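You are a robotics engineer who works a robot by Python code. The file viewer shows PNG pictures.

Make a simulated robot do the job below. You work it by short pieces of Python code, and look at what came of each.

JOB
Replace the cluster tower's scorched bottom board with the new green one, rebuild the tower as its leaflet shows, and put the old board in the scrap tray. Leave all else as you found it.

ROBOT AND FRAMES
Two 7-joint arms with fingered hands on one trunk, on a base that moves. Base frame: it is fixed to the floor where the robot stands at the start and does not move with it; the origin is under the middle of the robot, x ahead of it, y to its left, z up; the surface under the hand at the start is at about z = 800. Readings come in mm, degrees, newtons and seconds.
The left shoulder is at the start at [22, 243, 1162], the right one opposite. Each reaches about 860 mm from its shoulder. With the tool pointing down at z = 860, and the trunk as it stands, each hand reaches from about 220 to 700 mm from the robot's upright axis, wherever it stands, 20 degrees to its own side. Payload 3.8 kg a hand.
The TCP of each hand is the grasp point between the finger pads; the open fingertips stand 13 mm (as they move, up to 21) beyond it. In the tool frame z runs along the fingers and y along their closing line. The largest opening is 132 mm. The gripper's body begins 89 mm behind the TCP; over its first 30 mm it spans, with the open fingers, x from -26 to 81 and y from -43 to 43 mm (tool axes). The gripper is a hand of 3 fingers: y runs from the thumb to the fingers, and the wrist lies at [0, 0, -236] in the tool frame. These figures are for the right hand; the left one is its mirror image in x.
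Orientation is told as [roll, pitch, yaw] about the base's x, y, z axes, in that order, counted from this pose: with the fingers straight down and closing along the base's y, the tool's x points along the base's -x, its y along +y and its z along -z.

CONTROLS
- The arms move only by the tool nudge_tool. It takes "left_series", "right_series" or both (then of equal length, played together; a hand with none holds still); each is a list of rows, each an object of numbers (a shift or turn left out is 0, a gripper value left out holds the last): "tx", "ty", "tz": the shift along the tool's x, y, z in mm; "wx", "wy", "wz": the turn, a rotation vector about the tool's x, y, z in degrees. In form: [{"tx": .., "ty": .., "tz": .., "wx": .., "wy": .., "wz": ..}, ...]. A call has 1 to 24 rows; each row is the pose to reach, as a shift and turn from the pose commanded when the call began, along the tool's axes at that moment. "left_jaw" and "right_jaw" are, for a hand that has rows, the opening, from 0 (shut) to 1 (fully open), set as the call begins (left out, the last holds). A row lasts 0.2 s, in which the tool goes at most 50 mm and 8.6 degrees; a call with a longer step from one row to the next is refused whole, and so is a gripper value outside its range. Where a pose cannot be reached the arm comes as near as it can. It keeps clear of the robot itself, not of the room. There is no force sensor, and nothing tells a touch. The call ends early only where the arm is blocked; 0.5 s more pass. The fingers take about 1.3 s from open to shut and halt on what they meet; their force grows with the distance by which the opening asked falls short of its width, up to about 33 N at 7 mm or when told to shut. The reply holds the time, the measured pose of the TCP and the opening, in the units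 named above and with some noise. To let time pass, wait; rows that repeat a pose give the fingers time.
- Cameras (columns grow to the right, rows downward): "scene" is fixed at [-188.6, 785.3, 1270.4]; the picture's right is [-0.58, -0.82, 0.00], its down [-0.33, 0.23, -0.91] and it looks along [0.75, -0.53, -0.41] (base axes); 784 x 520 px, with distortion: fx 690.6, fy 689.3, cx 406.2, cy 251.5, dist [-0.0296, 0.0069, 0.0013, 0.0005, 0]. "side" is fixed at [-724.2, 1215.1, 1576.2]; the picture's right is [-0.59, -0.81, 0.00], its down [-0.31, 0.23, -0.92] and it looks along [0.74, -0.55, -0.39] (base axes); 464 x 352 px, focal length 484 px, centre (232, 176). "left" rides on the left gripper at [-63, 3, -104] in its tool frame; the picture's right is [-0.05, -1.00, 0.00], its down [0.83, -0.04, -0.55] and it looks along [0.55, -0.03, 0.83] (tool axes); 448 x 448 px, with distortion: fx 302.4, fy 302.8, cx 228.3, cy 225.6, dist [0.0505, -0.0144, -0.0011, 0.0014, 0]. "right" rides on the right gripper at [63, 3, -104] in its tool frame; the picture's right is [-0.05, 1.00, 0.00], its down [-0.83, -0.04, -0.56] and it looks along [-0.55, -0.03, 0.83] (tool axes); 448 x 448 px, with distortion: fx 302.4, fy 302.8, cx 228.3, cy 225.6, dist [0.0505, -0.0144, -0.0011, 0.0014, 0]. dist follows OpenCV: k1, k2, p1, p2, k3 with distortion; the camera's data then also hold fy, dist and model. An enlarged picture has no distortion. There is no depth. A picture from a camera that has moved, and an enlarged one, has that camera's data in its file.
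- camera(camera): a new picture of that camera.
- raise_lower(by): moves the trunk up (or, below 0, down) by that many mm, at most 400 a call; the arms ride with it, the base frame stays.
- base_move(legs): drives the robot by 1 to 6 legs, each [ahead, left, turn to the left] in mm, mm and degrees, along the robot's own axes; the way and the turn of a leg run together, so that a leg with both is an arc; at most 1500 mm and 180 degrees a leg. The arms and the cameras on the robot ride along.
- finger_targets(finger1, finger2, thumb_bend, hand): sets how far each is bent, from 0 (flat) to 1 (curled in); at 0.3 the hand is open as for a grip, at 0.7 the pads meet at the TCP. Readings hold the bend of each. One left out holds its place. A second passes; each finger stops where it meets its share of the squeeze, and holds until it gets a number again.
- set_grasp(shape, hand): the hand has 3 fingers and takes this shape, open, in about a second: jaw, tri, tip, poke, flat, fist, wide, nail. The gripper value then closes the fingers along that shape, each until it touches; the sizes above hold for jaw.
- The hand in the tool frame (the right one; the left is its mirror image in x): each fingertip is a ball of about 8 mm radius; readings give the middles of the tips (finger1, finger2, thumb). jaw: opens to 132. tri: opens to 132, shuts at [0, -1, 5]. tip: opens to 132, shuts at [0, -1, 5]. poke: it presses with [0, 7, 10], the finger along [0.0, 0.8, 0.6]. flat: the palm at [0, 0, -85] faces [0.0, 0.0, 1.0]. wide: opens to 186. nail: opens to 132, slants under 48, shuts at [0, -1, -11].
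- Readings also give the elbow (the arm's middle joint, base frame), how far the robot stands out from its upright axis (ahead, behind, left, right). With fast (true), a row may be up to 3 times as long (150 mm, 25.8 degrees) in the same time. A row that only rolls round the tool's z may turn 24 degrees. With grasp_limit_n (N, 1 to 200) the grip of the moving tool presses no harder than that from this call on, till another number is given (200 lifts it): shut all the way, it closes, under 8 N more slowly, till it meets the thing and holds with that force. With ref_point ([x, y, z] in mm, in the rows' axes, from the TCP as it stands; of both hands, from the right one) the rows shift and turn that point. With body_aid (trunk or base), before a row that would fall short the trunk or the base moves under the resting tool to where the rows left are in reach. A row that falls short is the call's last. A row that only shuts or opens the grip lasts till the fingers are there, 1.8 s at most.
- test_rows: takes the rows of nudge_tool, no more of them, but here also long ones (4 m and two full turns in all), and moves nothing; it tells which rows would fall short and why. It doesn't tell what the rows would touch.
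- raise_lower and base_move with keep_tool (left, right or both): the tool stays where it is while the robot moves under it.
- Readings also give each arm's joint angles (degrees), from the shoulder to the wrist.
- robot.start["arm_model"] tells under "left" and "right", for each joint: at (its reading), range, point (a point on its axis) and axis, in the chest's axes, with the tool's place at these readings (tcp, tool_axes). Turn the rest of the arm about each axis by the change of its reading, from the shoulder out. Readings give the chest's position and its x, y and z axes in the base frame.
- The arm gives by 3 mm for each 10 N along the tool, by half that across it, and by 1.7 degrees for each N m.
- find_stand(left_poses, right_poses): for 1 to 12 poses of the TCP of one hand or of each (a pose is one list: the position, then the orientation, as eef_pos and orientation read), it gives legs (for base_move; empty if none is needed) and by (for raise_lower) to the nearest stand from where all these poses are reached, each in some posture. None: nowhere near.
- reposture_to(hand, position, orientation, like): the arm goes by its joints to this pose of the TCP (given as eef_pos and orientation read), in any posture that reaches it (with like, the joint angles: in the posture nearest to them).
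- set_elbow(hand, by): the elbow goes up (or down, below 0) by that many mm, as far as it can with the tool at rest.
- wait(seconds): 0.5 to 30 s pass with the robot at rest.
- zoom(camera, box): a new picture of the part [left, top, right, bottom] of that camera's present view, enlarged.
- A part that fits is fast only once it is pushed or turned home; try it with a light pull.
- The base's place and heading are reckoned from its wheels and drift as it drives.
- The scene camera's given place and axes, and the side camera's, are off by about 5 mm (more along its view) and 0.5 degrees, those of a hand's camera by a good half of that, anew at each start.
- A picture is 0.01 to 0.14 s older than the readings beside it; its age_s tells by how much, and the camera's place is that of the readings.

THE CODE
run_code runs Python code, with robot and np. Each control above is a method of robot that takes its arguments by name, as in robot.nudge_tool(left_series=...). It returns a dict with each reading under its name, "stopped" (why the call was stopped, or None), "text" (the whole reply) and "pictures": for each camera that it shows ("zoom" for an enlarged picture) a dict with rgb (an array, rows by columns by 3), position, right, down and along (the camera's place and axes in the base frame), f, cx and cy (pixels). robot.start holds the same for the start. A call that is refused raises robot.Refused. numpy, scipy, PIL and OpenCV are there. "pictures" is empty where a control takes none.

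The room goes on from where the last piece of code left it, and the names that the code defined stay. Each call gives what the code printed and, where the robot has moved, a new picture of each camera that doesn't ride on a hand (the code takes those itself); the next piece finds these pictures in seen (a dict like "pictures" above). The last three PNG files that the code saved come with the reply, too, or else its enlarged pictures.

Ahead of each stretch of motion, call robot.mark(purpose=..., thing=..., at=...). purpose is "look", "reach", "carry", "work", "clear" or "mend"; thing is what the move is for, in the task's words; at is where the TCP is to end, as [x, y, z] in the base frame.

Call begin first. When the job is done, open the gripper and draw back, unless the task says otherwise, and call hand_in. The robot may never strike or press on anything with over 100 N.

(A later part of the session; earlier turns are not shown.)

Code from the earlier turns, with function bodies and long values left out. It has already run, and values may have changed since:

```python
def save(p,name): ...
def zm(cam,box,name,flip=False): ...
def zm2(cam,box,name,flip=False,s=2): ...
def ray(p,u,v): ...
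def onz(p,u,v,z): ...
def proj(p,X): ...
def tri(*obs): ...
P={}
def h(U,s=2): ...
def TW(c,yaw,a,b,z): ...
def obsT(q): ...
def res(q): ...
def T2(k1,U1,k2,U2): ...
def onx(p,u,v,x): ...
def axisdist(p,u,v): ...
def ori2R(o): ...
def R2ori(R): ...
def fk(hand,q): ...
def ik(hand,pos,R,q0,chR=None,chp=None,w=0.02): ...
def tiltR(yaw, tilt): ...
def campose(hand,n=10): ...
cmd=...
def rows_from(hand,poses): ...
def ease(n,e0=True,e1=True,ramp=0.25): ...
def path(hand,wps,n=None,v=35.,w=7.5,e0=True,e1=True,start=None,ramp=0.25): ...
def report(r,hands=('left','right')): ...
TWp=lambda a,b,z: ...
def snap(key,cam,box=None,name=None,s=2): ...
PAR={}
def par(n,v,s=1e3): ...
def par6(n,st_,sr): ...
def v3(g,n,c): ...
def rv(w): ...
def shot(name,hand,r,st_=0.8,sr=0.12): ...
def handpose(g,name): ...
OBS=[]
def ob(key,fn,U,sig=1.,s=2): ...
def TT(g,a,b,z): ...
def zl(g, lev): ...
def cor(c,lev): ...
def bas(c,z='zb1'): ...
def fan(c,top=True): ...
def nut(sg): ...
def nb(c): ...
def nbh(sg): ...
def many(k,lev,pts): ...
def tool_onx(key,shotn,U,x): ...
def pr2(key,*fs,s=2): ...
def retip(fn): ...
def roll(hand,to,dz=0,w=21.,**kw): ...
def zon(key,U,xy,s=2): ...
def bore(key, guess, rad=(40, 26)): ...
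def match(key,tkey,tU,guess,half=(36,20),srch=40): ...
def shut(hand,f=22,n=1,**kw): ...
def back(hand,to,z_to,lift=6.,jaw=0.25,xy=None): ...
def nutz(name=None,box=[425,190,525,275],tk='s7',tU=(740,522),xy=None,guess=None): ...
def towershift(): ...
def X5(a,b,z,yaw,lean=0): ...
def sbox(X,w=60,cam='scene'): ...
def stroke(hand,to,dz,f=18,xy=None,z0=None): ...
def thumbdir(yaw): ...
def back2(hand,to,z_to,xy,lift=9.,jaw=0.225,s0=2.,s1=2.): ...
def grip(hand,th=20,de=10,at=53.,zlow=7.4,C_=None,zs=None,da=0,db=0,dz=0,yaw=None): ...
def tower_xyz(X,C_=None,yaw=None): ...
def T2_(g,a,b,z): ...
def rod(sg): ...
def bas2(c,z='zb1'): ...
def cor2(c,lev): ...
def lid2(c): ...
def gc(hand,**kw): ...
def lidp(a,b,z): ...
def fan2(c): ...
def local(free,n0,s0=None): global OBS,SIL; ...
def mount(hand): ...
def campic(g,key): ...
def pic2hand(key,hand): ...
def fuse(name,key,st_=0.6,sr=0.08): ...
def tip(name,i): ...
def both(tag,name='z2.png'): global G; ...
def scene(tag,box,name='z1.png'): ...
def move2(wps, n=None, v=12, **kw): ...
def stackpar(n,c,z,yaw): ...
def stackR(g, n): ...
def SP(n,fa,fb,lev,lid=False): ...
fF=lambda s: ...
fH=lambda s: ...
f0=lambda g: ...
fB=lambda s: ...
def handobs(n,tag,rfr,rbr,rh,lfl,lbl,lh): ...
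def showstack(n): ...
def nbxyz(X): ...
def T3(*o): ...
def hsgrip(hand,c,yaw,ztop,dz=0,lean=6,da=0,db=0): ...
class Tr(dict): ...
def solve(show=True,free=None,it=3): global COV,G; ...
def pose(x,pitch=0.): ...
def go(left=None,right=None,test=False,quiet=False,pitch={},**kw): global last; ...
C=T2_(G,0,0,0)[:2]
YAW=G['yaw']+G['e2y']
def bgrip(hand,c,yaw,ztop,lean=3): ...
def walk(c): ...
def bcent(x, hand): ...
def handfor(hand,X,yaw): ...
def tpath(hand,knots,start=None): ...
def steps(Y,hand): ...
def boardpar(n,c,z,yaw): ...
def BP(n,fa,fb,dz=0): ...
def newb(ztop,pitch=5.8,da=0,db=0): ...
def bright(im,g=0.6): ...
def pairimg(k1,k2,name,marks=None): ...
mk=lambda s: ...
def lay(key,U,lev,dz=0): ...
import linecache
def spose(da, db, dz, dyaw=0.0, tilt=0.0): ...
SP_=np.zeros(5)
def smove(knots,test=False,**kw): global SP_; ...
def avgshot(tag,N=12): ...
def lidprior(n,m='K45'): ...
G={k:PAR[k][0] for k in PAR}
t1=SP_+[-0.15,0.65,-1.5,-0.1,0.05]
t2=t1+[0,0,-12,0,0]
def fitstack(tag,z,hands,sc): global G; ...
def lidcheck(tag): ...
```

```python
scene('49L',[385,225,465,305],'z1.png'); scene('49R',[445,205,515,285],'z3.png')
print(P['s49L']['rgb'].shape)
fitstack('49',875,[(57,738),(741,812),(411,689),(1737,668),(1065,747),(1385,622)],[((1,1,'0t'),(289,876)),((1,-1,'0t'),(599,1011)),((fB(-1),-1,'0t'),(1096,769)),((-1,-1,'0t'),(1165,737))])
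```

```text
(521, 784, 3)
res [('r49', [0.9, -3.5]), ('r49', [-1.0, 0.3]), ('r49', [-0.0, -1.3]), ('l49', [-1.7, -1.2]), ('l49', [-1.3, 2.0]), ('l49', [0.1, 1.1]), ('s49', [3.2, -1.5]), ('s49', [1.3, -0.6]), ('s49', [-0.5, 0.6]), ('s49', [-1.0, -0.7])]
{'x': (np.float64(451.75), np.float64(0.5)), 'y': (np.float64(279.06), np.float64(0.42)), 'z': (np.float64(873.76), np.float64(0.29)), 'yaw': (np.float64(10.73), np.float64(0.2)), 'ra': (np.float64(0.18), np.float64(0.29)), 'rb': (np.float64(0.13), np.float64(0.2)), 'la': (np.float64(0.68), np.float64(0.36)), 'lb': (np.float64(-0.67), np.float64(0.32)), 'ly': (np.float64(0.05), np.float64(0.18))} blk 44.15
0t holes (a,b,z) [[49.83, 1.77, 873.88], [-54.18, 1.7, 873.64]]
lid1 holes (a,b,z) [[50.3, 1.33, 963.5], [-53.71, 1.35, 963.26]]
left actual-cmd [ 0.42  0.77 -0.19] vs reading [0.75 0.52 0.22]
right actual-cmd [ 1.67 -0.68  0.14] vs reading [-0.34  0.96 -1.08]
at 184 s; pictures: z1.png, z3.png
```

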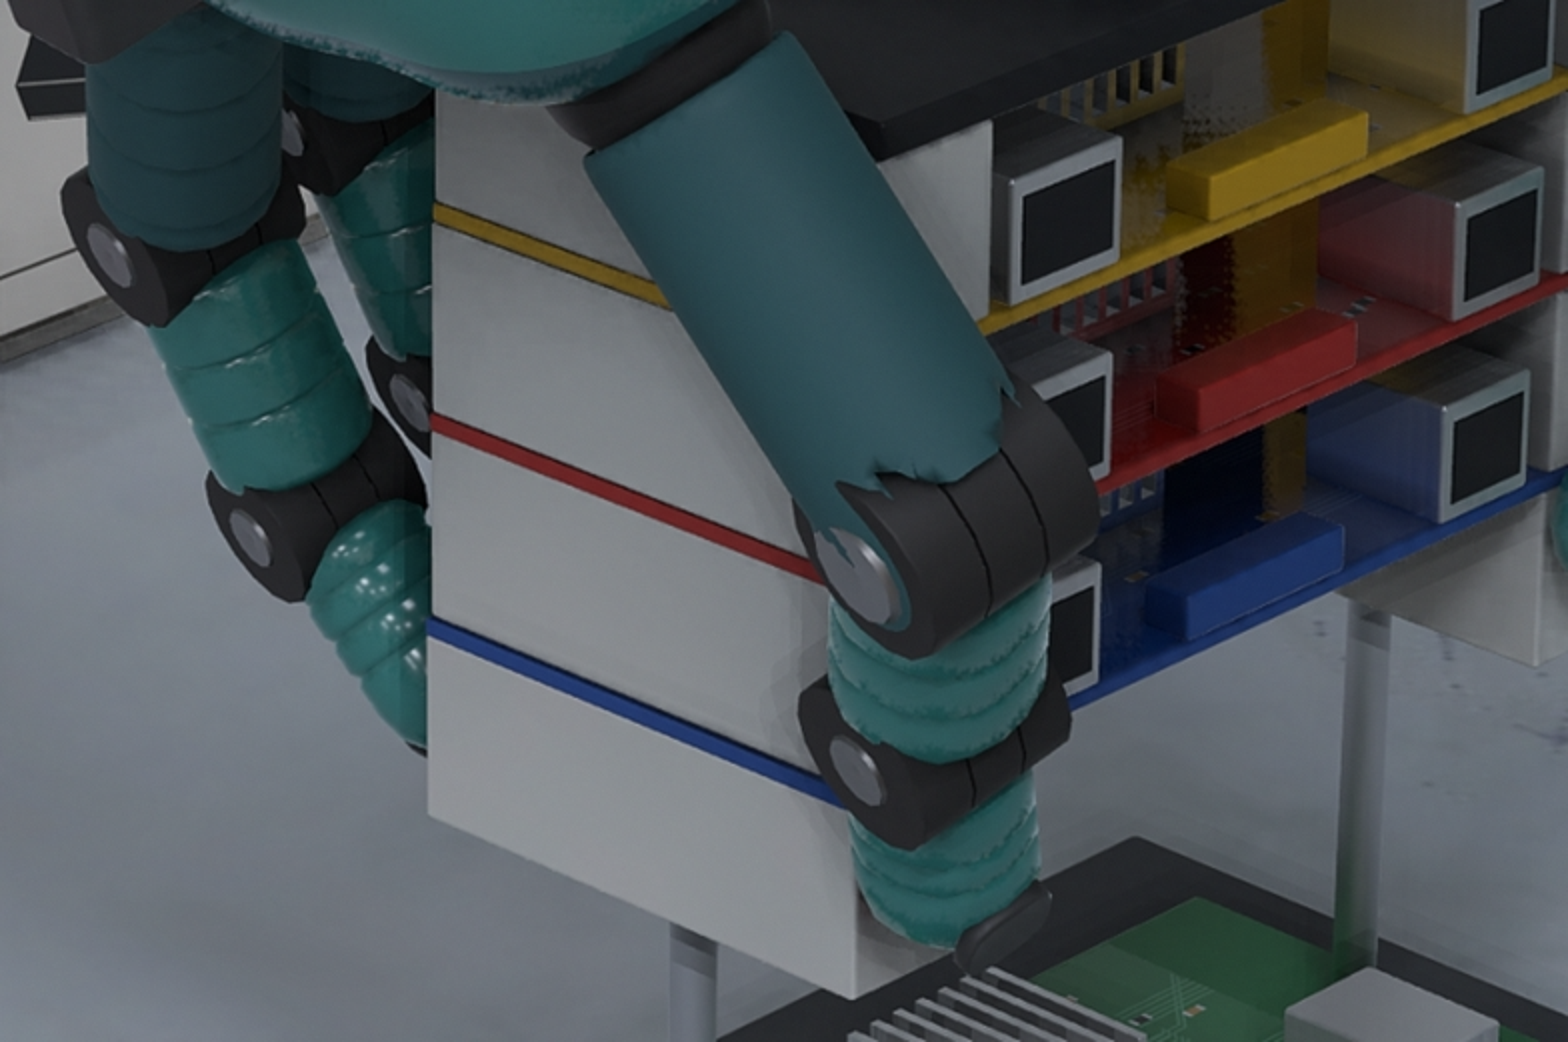

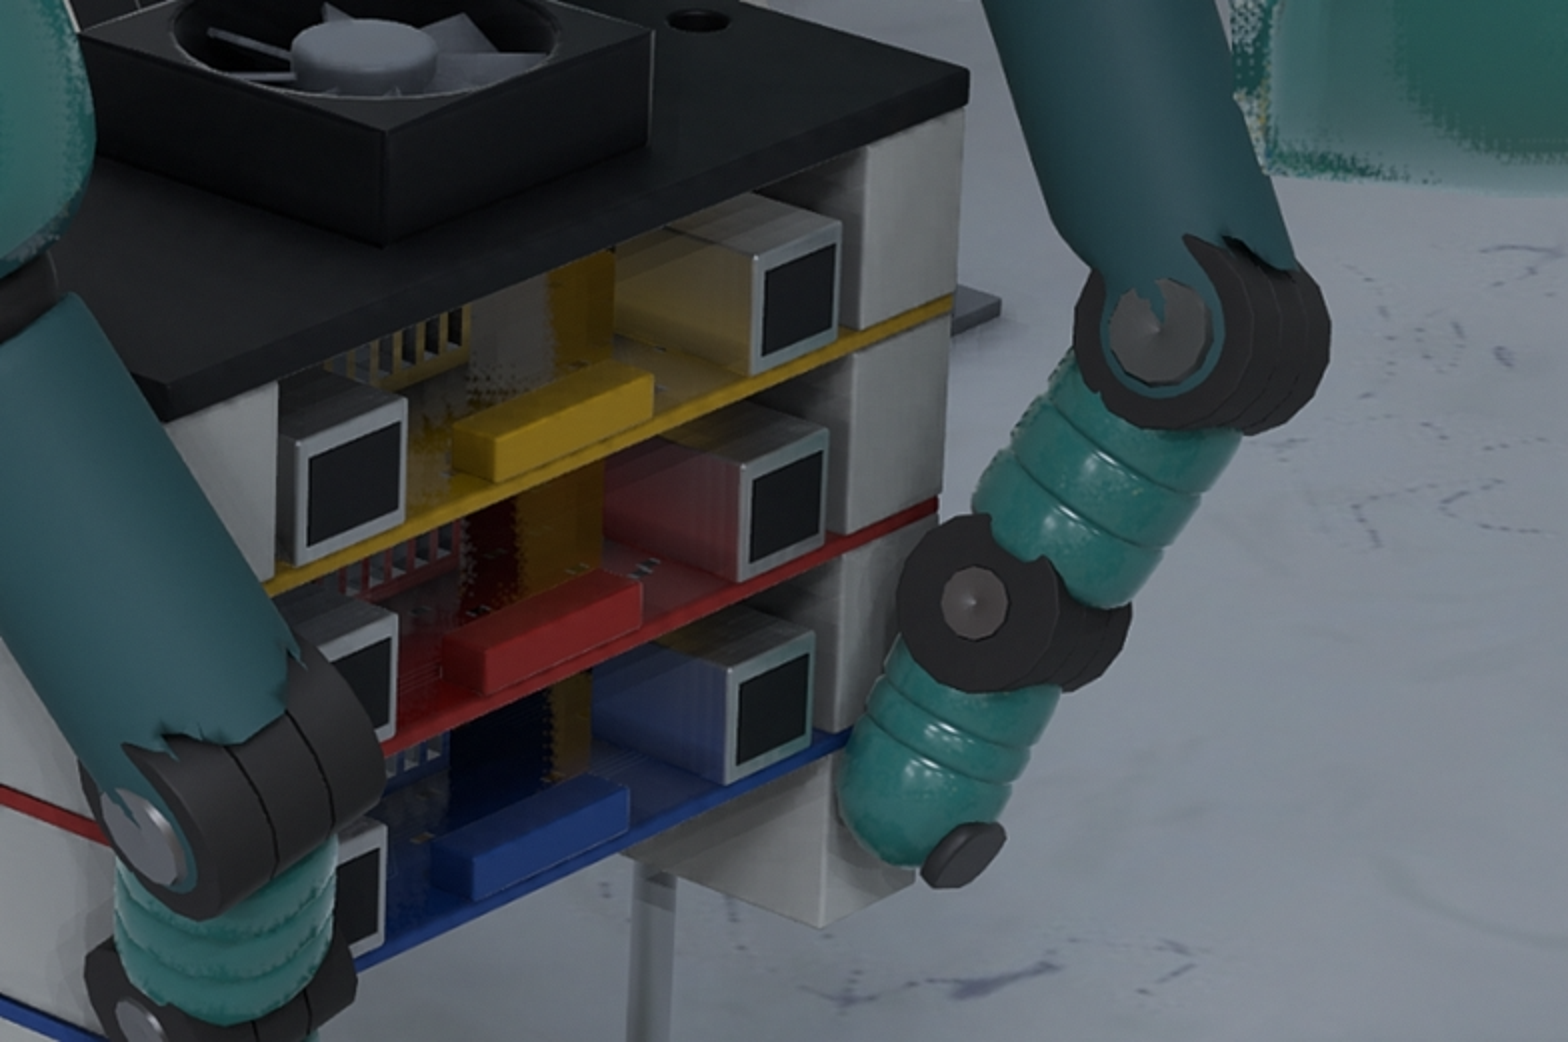

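```python
n='K49'; n0=[i for i,o in enumerate(OBS) if o[0]=='r49'][0]
for k in('la','lb'): PAR[n+k]=[0.,0.,3.]
PAR[n+'ly']=[0.,0.,0.7]
for k,fn,U,s in [('s49R',SP(n,-1,-1,'lid1',1),(970,70),1.2),('s49R',SP(n,fH(-1),f0,'lid1',1),(698,20),1),('s49R',SP(n,fF(1),fF(-1),'fan',1),(386,132),1.5),('s49R',SP(n,fF(-1),fF(-1),'fan',1),(655,31),1.5),('s49R',SP(n,fF(1),fF(1),'fan',1),(80,38),2),
   ('s49R',SP(n,fB(-1),-1,'0t'),(822,930),1.5),('s49R',SP(n,-1,-1,'0t'),(916,884),1.5),('s49L',SP(n,1,1,'0t'),(427,815),1.5),('s49L',SP(n,1,-1,'0t'),(853,1001),1.5),('s49L',SP(n,1,-1,'lid1',1),(883,127),1.5)]: ob(k,fn,U,s)
ob('l49',SP(n,fF(1),fF(1),'fan',1),(935-896,234),3); ob('l49',SP(n,fF(1),fF(-1),'fan',1),(1733-896,121),3)
ob('r49',SP(n,fF(-1),fF(-1),'fan',1),(48,229),3); ob('r49',SP(n,fF(-1),fF(1),'fan',1),(850,327),3)
G={k:PAR[k][0] for k in PAR}
local(lambda k:k.startswith(n) or k.startswith('R49_') or k.startswith('L49_'),n0); showstack(n)
for hd,sh in(('left','L49'),('right','R49')):
    p,R=handpose(G,sh); print(hd,'actual-cmd',(p-cmd[hd][0]).round(2),'vs reading',v3(G,sh,'t').round(2))
# sideways offset (across the scene camera's view; + is to the picture's left = +a/+b) of each layer from the rods
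def side(key,U,fa,fb):
    xy=T2_(G,fa*G['L']/2,fb*G['W']/2,0)[:2]; return np.round(zon(key,U,xy),2)
for nm,key,U,c in [('sp1','s49L',(427,815),(1,1)),('blue','s49L',(426,620),(1,1)),('sp2','s49L',(432,615),(1,1)),('red','s49L',(430,413),(1,1)),('sp3','s49L',(433,408),(1,1)),('yel','s49L',(432,203),(1,1)),('sp4','s49L',(436,200),(1,1)),
    ('sp1','s49R',(916,884),(-1,-1)),('red','s49R',(939,496),(-1,-1)),('yel','s49R',(954,293),(-1,-1)),('lid','s49R',(970,70),(-1,-1))]: print(nm,c,side(key,U,*c))
print(pr2('s49L',lambda g:T2_(g,g['hs']/2,0,860),lambda g:T2_(g,-g['hs']/2,0,850)))
```

```text
res [('r49', [0.1, -0.4]), ('r49', [-1.0, 0.4]), ('r49', [-0.1, 0.3]), ('l49', [-0.2, -1.5]), ('l49', [-0.5, 1.8]), ('l49', [0.3, 0.9]), ('s49', [0.7, 0.7]), ('s49', [-1.3, 1.0]), ('s49', [-0.7, 1.0]), ('s49', [-0.9, -0.5]), ('s49R', [0.2, -0.7]), ('s49R', [0.2, 1.8]), ('s49R', [0.1, 0.4]), ('s49R', [-0.6, -0.4]), ('s49R', [-3.3, -3.9]), ('s49R', [0.3, -1.3]), ('s49R', [0.9, -1.4]), ('s49L', [2.0, -0.1]), ('s49L', [-0.4, 0.1]), ('s49L', [1.1, 0.1]), ('l49', [-2.1, -1.6]), ('l49', [0.7, -0.8]), ('r49', [1.1, -0.7]), ('r49', [-1.6, -1.7])]
{'x': (np.float64(450.54), np.float64(0.36)), 'y': (np.float64(280.24), np.float64(0.3)), 'z': (np.float64(874.39), np.float64(0.19)), 'yaw': (np.float64(10.61), np.float64(0.16)), 'ra': (np.float64(0.35), np.float64(0.21)), 'rb': (np.float64(0.03), np.float64(0.1)), 'la': (np.float64(-1.73), np.float64(0.31)), 'lb': (np.float64(-0.35), np.float64(0.42)), 'ly': (np.float64(0.32), np.float64(0.2))} blk 44.15
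0t holes (a,b,z) [[51.21, 0.91, 874.42], [-52.79, 0.62, 874.36]]
lid1 holes (a,b,z) [[49.43, 0.82, 964.04], [-54.57, 1.11, 963.97]]
left actual-cmd [ 0.09 -0.1   0.29] vs reading [ 0.42 -0.36  0.7 ]
right actual-cmd [ 1.56 -1.46  0.82] vs reading [-0.45  0.19 -0.4 ]
sp1 (1, 1) [874.8    0.37]
blue (1, 1) [896.26   0.41]
sp2 (1, 1) [896.8   -0.18]
red (1, 1) [918.59  -0.03]
sp3 (1, 1) [919.12  -0.33]
yel (1, 1) [940.79  -0.28]
sp4 (1, 1) [941.1   -0.67]
sp1 (-1, -1) [874.75   0.29]
red (-1, -1) [918.66   0.18]
yel (-1, -1) [941.    -0.18]
lid (-1, -1) [965.05  -0.52]
[[693.0, 1016.0], [1363.0, 775.0]]
at 184 s; pictures: none, as the robot has not moved
```

```python
t1=SP_+[0.75,-0.55,-9,0.1,0]; t2=t1+[0.05,0,-11.5,0,0]
smove([(3,t1),(9,t2)])
both('50'); scene('50',[380,205,520,315]); print(towershift(),SP_)
```

```text
left cmd [442.1 328.8 872.7 -89.3 -19.4] err [-1.4  0.3  0.3] [ 0.   0.2 -0.3] w 53.6 q [84, 56, -77, 112, -88, 63, -119] tips [[-12.1, 35.9, 7.1], [11.6, 32.2, 5.1], [-0.2, -36.3, 4.5]]
right cmd [459.2 236.5 872.7 -69.3  20.6] err [ 0.2 -2.4  0.7] [-0.1  0.2 -0.1] w 53.4 q [81, 50, -72, 109, 89, -66, 63] tips [[11.5, 35.6, 5.7], [-11.9, 31.8, 5.4], [-0.3, -37.6, 4.0]]
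t 185.6 stopped None
[[1, -1], [0, 0], [2, 1], [-25, 22]] [   1.8  -132.85   54.2    -0.85    0.55]
at 186 s; pictures: scene, side, z2.png, z1.png
```

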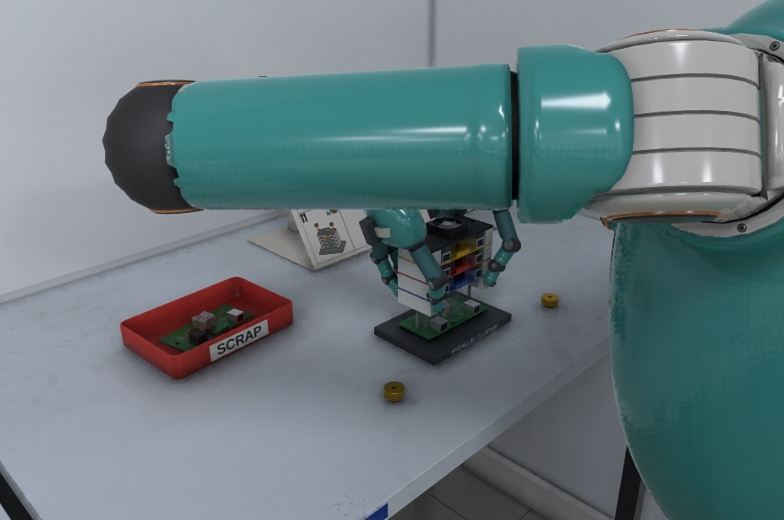

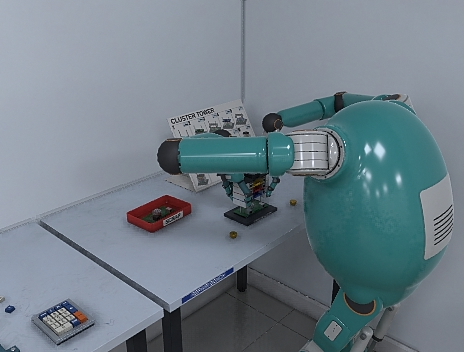

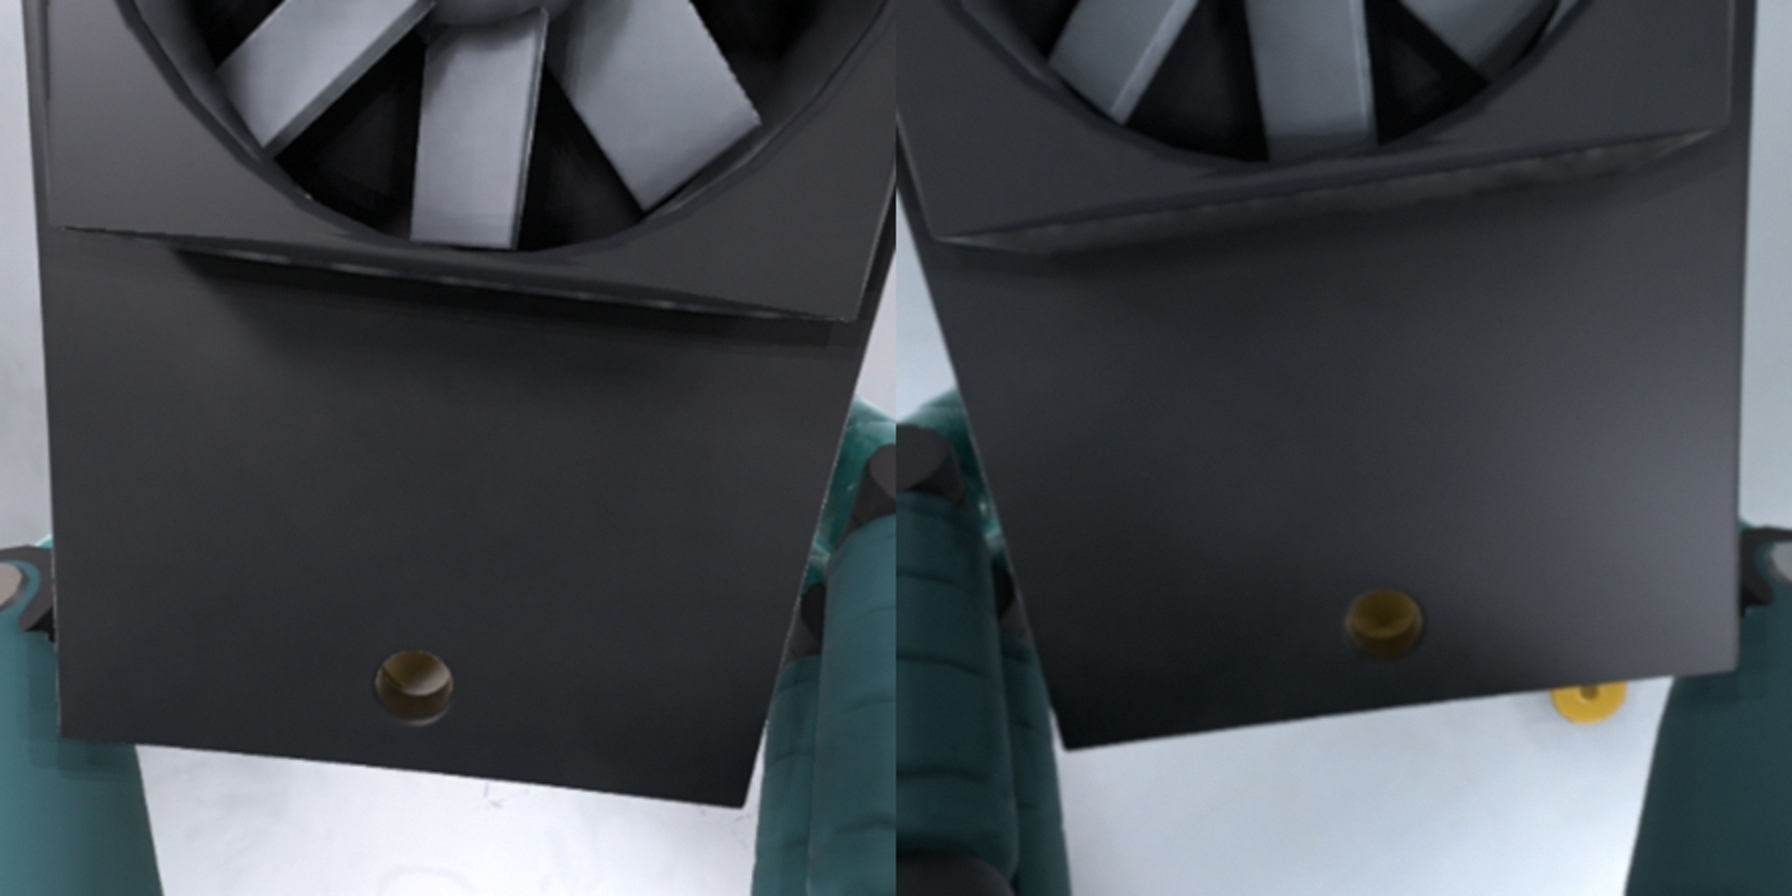

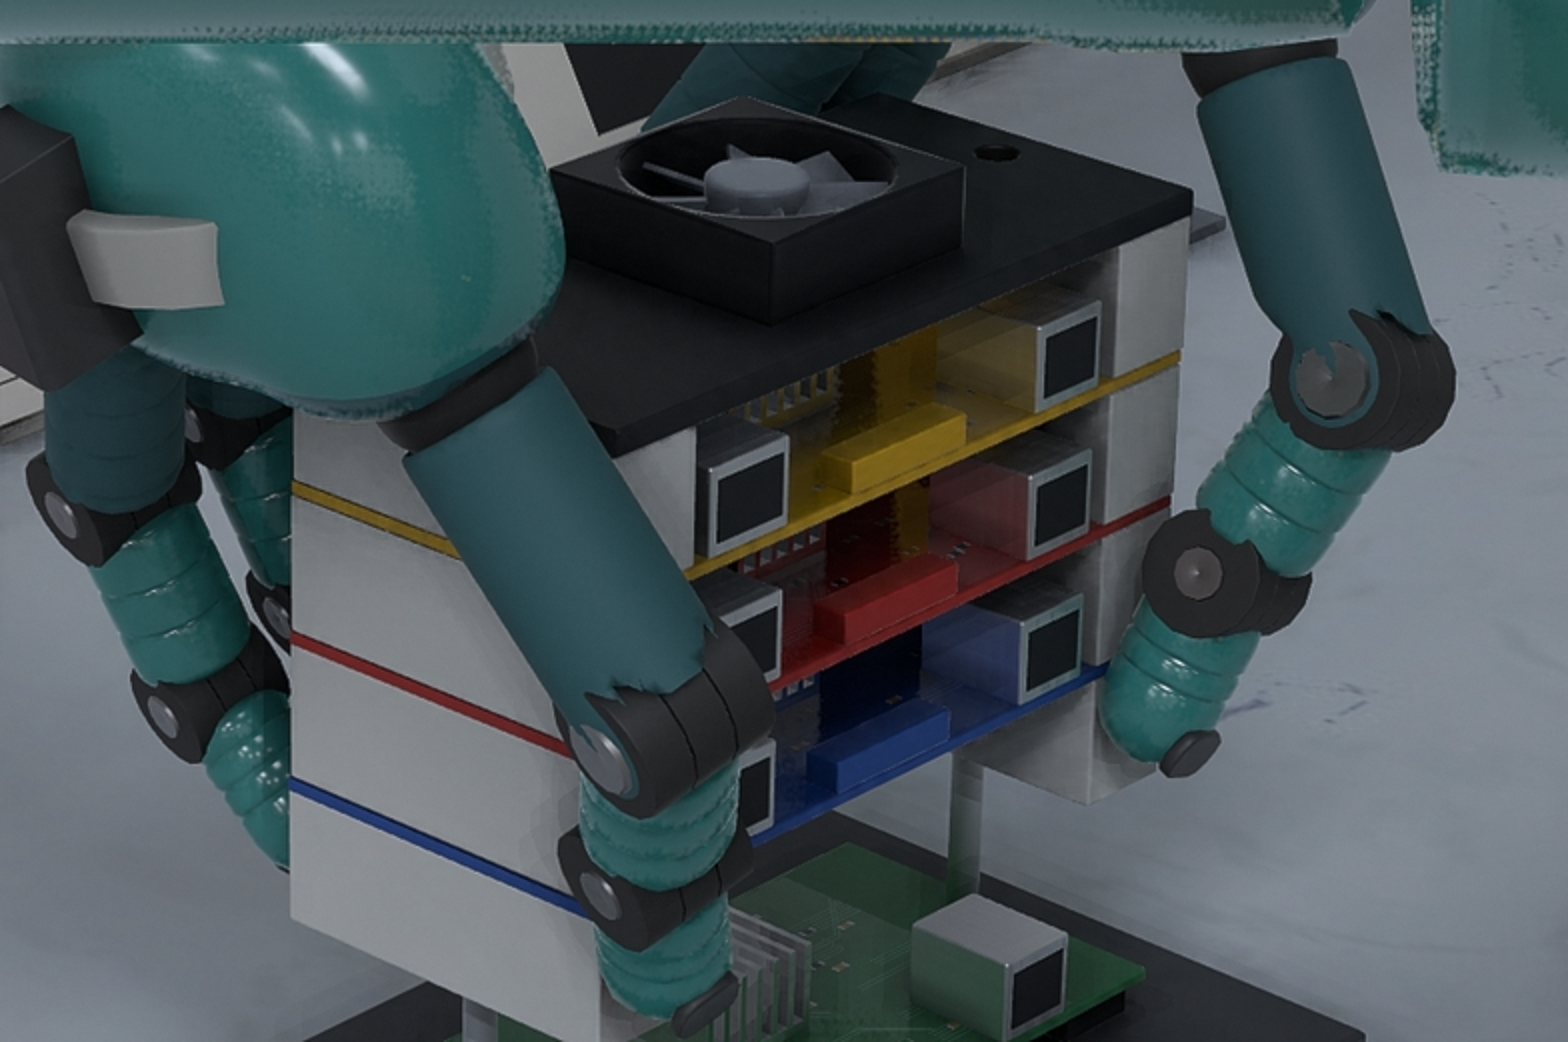

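```python
t1=SP_+[0.1,-0.05,-11,0,0]; t2=t1+[0.05,0,-12,0,0]
smove([(3,t1),(9,t2)])
both('51'); scene('51',[380,225,520,345]); print(towershift(),SP_)
```

```text
left cmd [442.  328.9 849.7 -89.3 -19.4] err [-0.6  0.5  1.1] [ 0.   0.2 -0.3] w 53.3 q [83, 54, -79, 110, -90, 61, -119] tips [[-12.1, 36.7, 5.9], [11.6, 32.2, 5.1], [-0.2, -36.3, 4.5]]
right cmd [459.2 236.7 849.7 -69.3  20.6] err [ 0.6 -0.1  1.6] [-0.1  0.2 -0.1] w 53.3 q [80, 50, -74, 108, 87, -64, 63] tips [[11.5, 35.6, 5.7], [-11.9, 31.8, 5.4], [-0.3, -37.6, 4.0]]
t 187.6 stopped None
[[1, -1], [0, 0], [2, 1], [25, 15]] [   1.95 -132.9    31.2    -0.85    0.55]
at 188 s; pictures: scene, side, z2.png, z1.png
```

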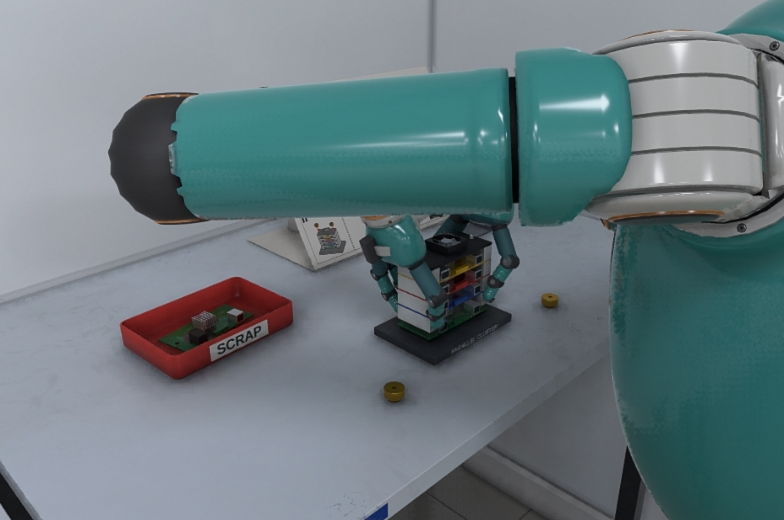

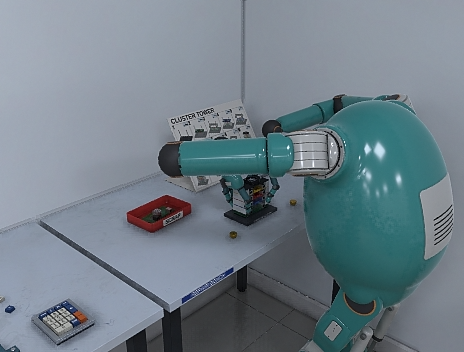

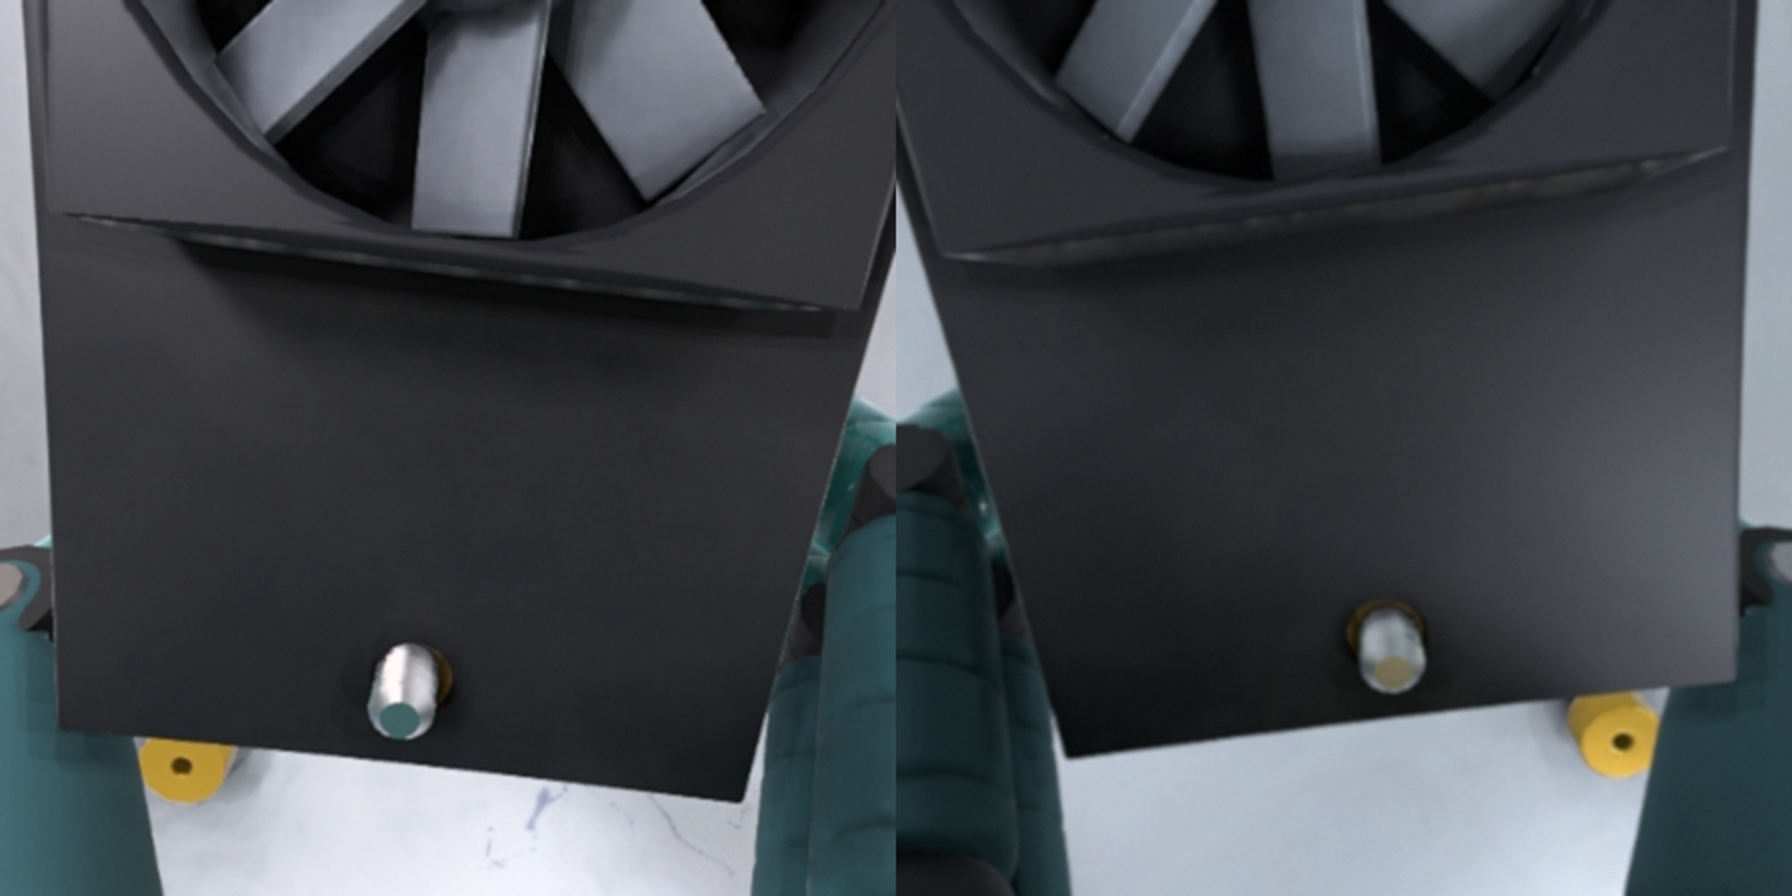

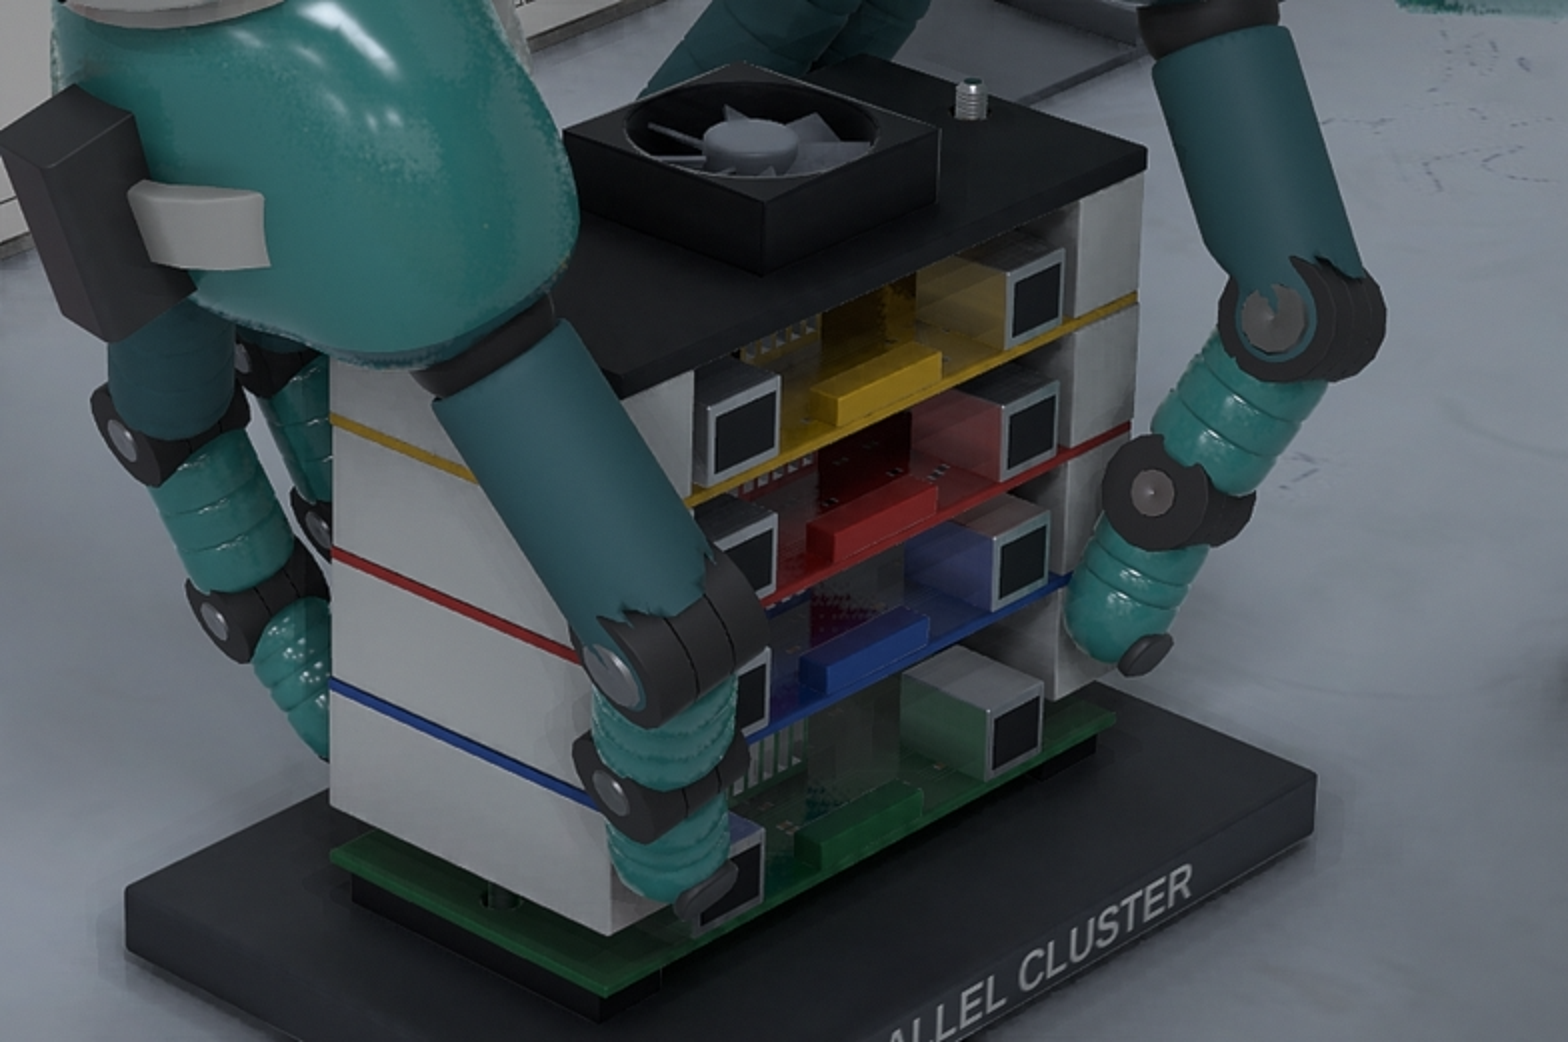

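```python
smove([(5,SP_+[-0.2,-0.2,-8.8,0,0])])
both('52'); scene('52',[380,225,520,345]); print(towershift(),SP_)
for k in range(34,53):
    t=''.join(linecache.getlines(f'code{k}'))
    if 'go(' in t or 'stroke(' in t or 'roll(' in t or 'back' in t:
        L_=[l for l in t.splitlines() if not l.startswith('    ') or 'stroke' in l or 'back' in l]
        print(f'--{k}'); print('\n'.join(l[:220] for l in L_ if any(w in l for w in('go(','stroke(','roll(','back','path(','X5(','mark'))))
```

```text
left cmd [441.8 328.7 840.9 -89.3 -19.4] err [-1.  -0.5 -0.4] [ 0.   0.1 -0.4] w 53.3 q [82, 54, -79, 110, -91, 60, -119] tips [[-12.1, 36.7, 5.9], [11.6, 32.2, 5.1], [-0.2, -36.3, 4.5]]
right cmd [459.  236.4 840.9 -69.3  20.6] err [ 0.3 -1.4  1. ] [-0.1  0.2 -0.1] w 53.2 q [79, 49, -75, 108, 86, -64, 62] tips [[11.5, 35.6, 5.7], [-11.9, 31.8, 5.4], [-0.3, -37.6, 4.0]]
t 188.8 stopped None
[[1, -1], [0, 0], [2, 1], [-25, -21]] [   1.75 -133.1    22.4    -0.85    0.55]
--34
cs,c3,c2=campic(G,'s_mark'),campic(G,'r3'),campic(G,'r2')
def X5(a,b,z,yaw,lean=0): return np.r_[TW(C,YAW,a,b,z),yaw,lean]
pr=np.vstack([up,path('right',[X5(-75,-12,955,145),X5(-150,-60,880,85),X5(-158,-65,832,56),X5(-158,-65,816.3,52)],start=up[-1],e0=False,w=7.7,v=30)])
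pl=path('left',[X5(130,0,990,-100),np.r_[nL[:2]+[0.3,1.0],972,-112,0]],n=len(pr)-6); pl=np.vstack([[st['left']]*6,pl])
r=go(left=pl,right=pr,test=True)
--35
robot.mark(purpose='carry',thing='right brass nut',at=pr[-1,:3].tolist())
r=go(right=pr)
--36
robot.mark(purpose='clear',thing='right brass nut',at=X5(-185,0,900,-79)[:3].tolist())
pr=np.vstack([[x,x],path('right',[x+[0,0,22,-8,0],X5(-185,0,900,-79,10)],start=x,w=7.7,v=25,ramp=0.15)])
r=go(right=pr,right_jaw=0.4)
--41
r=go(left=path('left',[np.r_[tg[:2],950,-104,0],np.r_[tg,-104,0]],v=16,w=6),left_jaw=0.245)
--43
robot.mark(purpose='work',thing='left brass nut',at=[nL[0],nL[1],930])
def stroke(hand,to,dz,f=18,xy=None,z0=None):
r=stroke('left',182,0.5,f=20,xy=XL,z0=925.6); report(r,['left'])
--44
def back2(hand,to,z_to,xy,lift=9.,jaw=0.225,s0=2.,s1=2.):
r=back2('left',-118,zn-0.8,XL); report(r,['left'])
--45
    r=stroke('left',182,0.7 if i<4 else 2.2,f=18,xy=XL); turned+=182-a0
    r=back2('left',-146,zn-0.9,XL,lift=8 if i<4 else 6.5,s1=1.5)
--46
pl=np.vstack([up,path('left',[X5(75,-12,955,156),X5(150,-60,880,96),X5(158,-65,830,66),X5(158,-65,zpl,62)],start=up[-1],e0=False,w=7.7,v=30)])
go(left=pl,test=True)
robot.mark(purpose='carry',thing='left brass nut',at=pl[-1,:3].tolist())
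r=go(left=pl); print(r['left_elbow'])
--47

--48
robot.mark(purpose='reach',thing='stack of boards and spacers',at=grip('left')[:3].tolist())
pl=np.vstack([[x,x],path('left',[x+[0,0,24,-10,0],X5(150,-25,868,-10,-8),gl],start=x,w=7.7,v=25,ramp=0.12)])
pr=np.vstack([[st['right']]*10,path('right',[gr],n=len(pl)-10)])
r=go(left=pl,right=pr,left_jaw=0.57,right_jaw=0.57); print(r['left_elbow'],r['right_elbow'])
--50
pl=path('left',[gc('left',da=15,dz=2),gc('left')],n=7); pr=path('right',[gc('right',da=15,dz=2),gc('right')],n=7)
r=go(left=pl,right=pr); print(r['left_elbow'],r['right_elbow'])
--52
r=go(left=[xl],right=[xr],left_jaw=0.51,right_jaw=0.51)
at 189 s; pictures: scene, side, z2.png, z1.png
```

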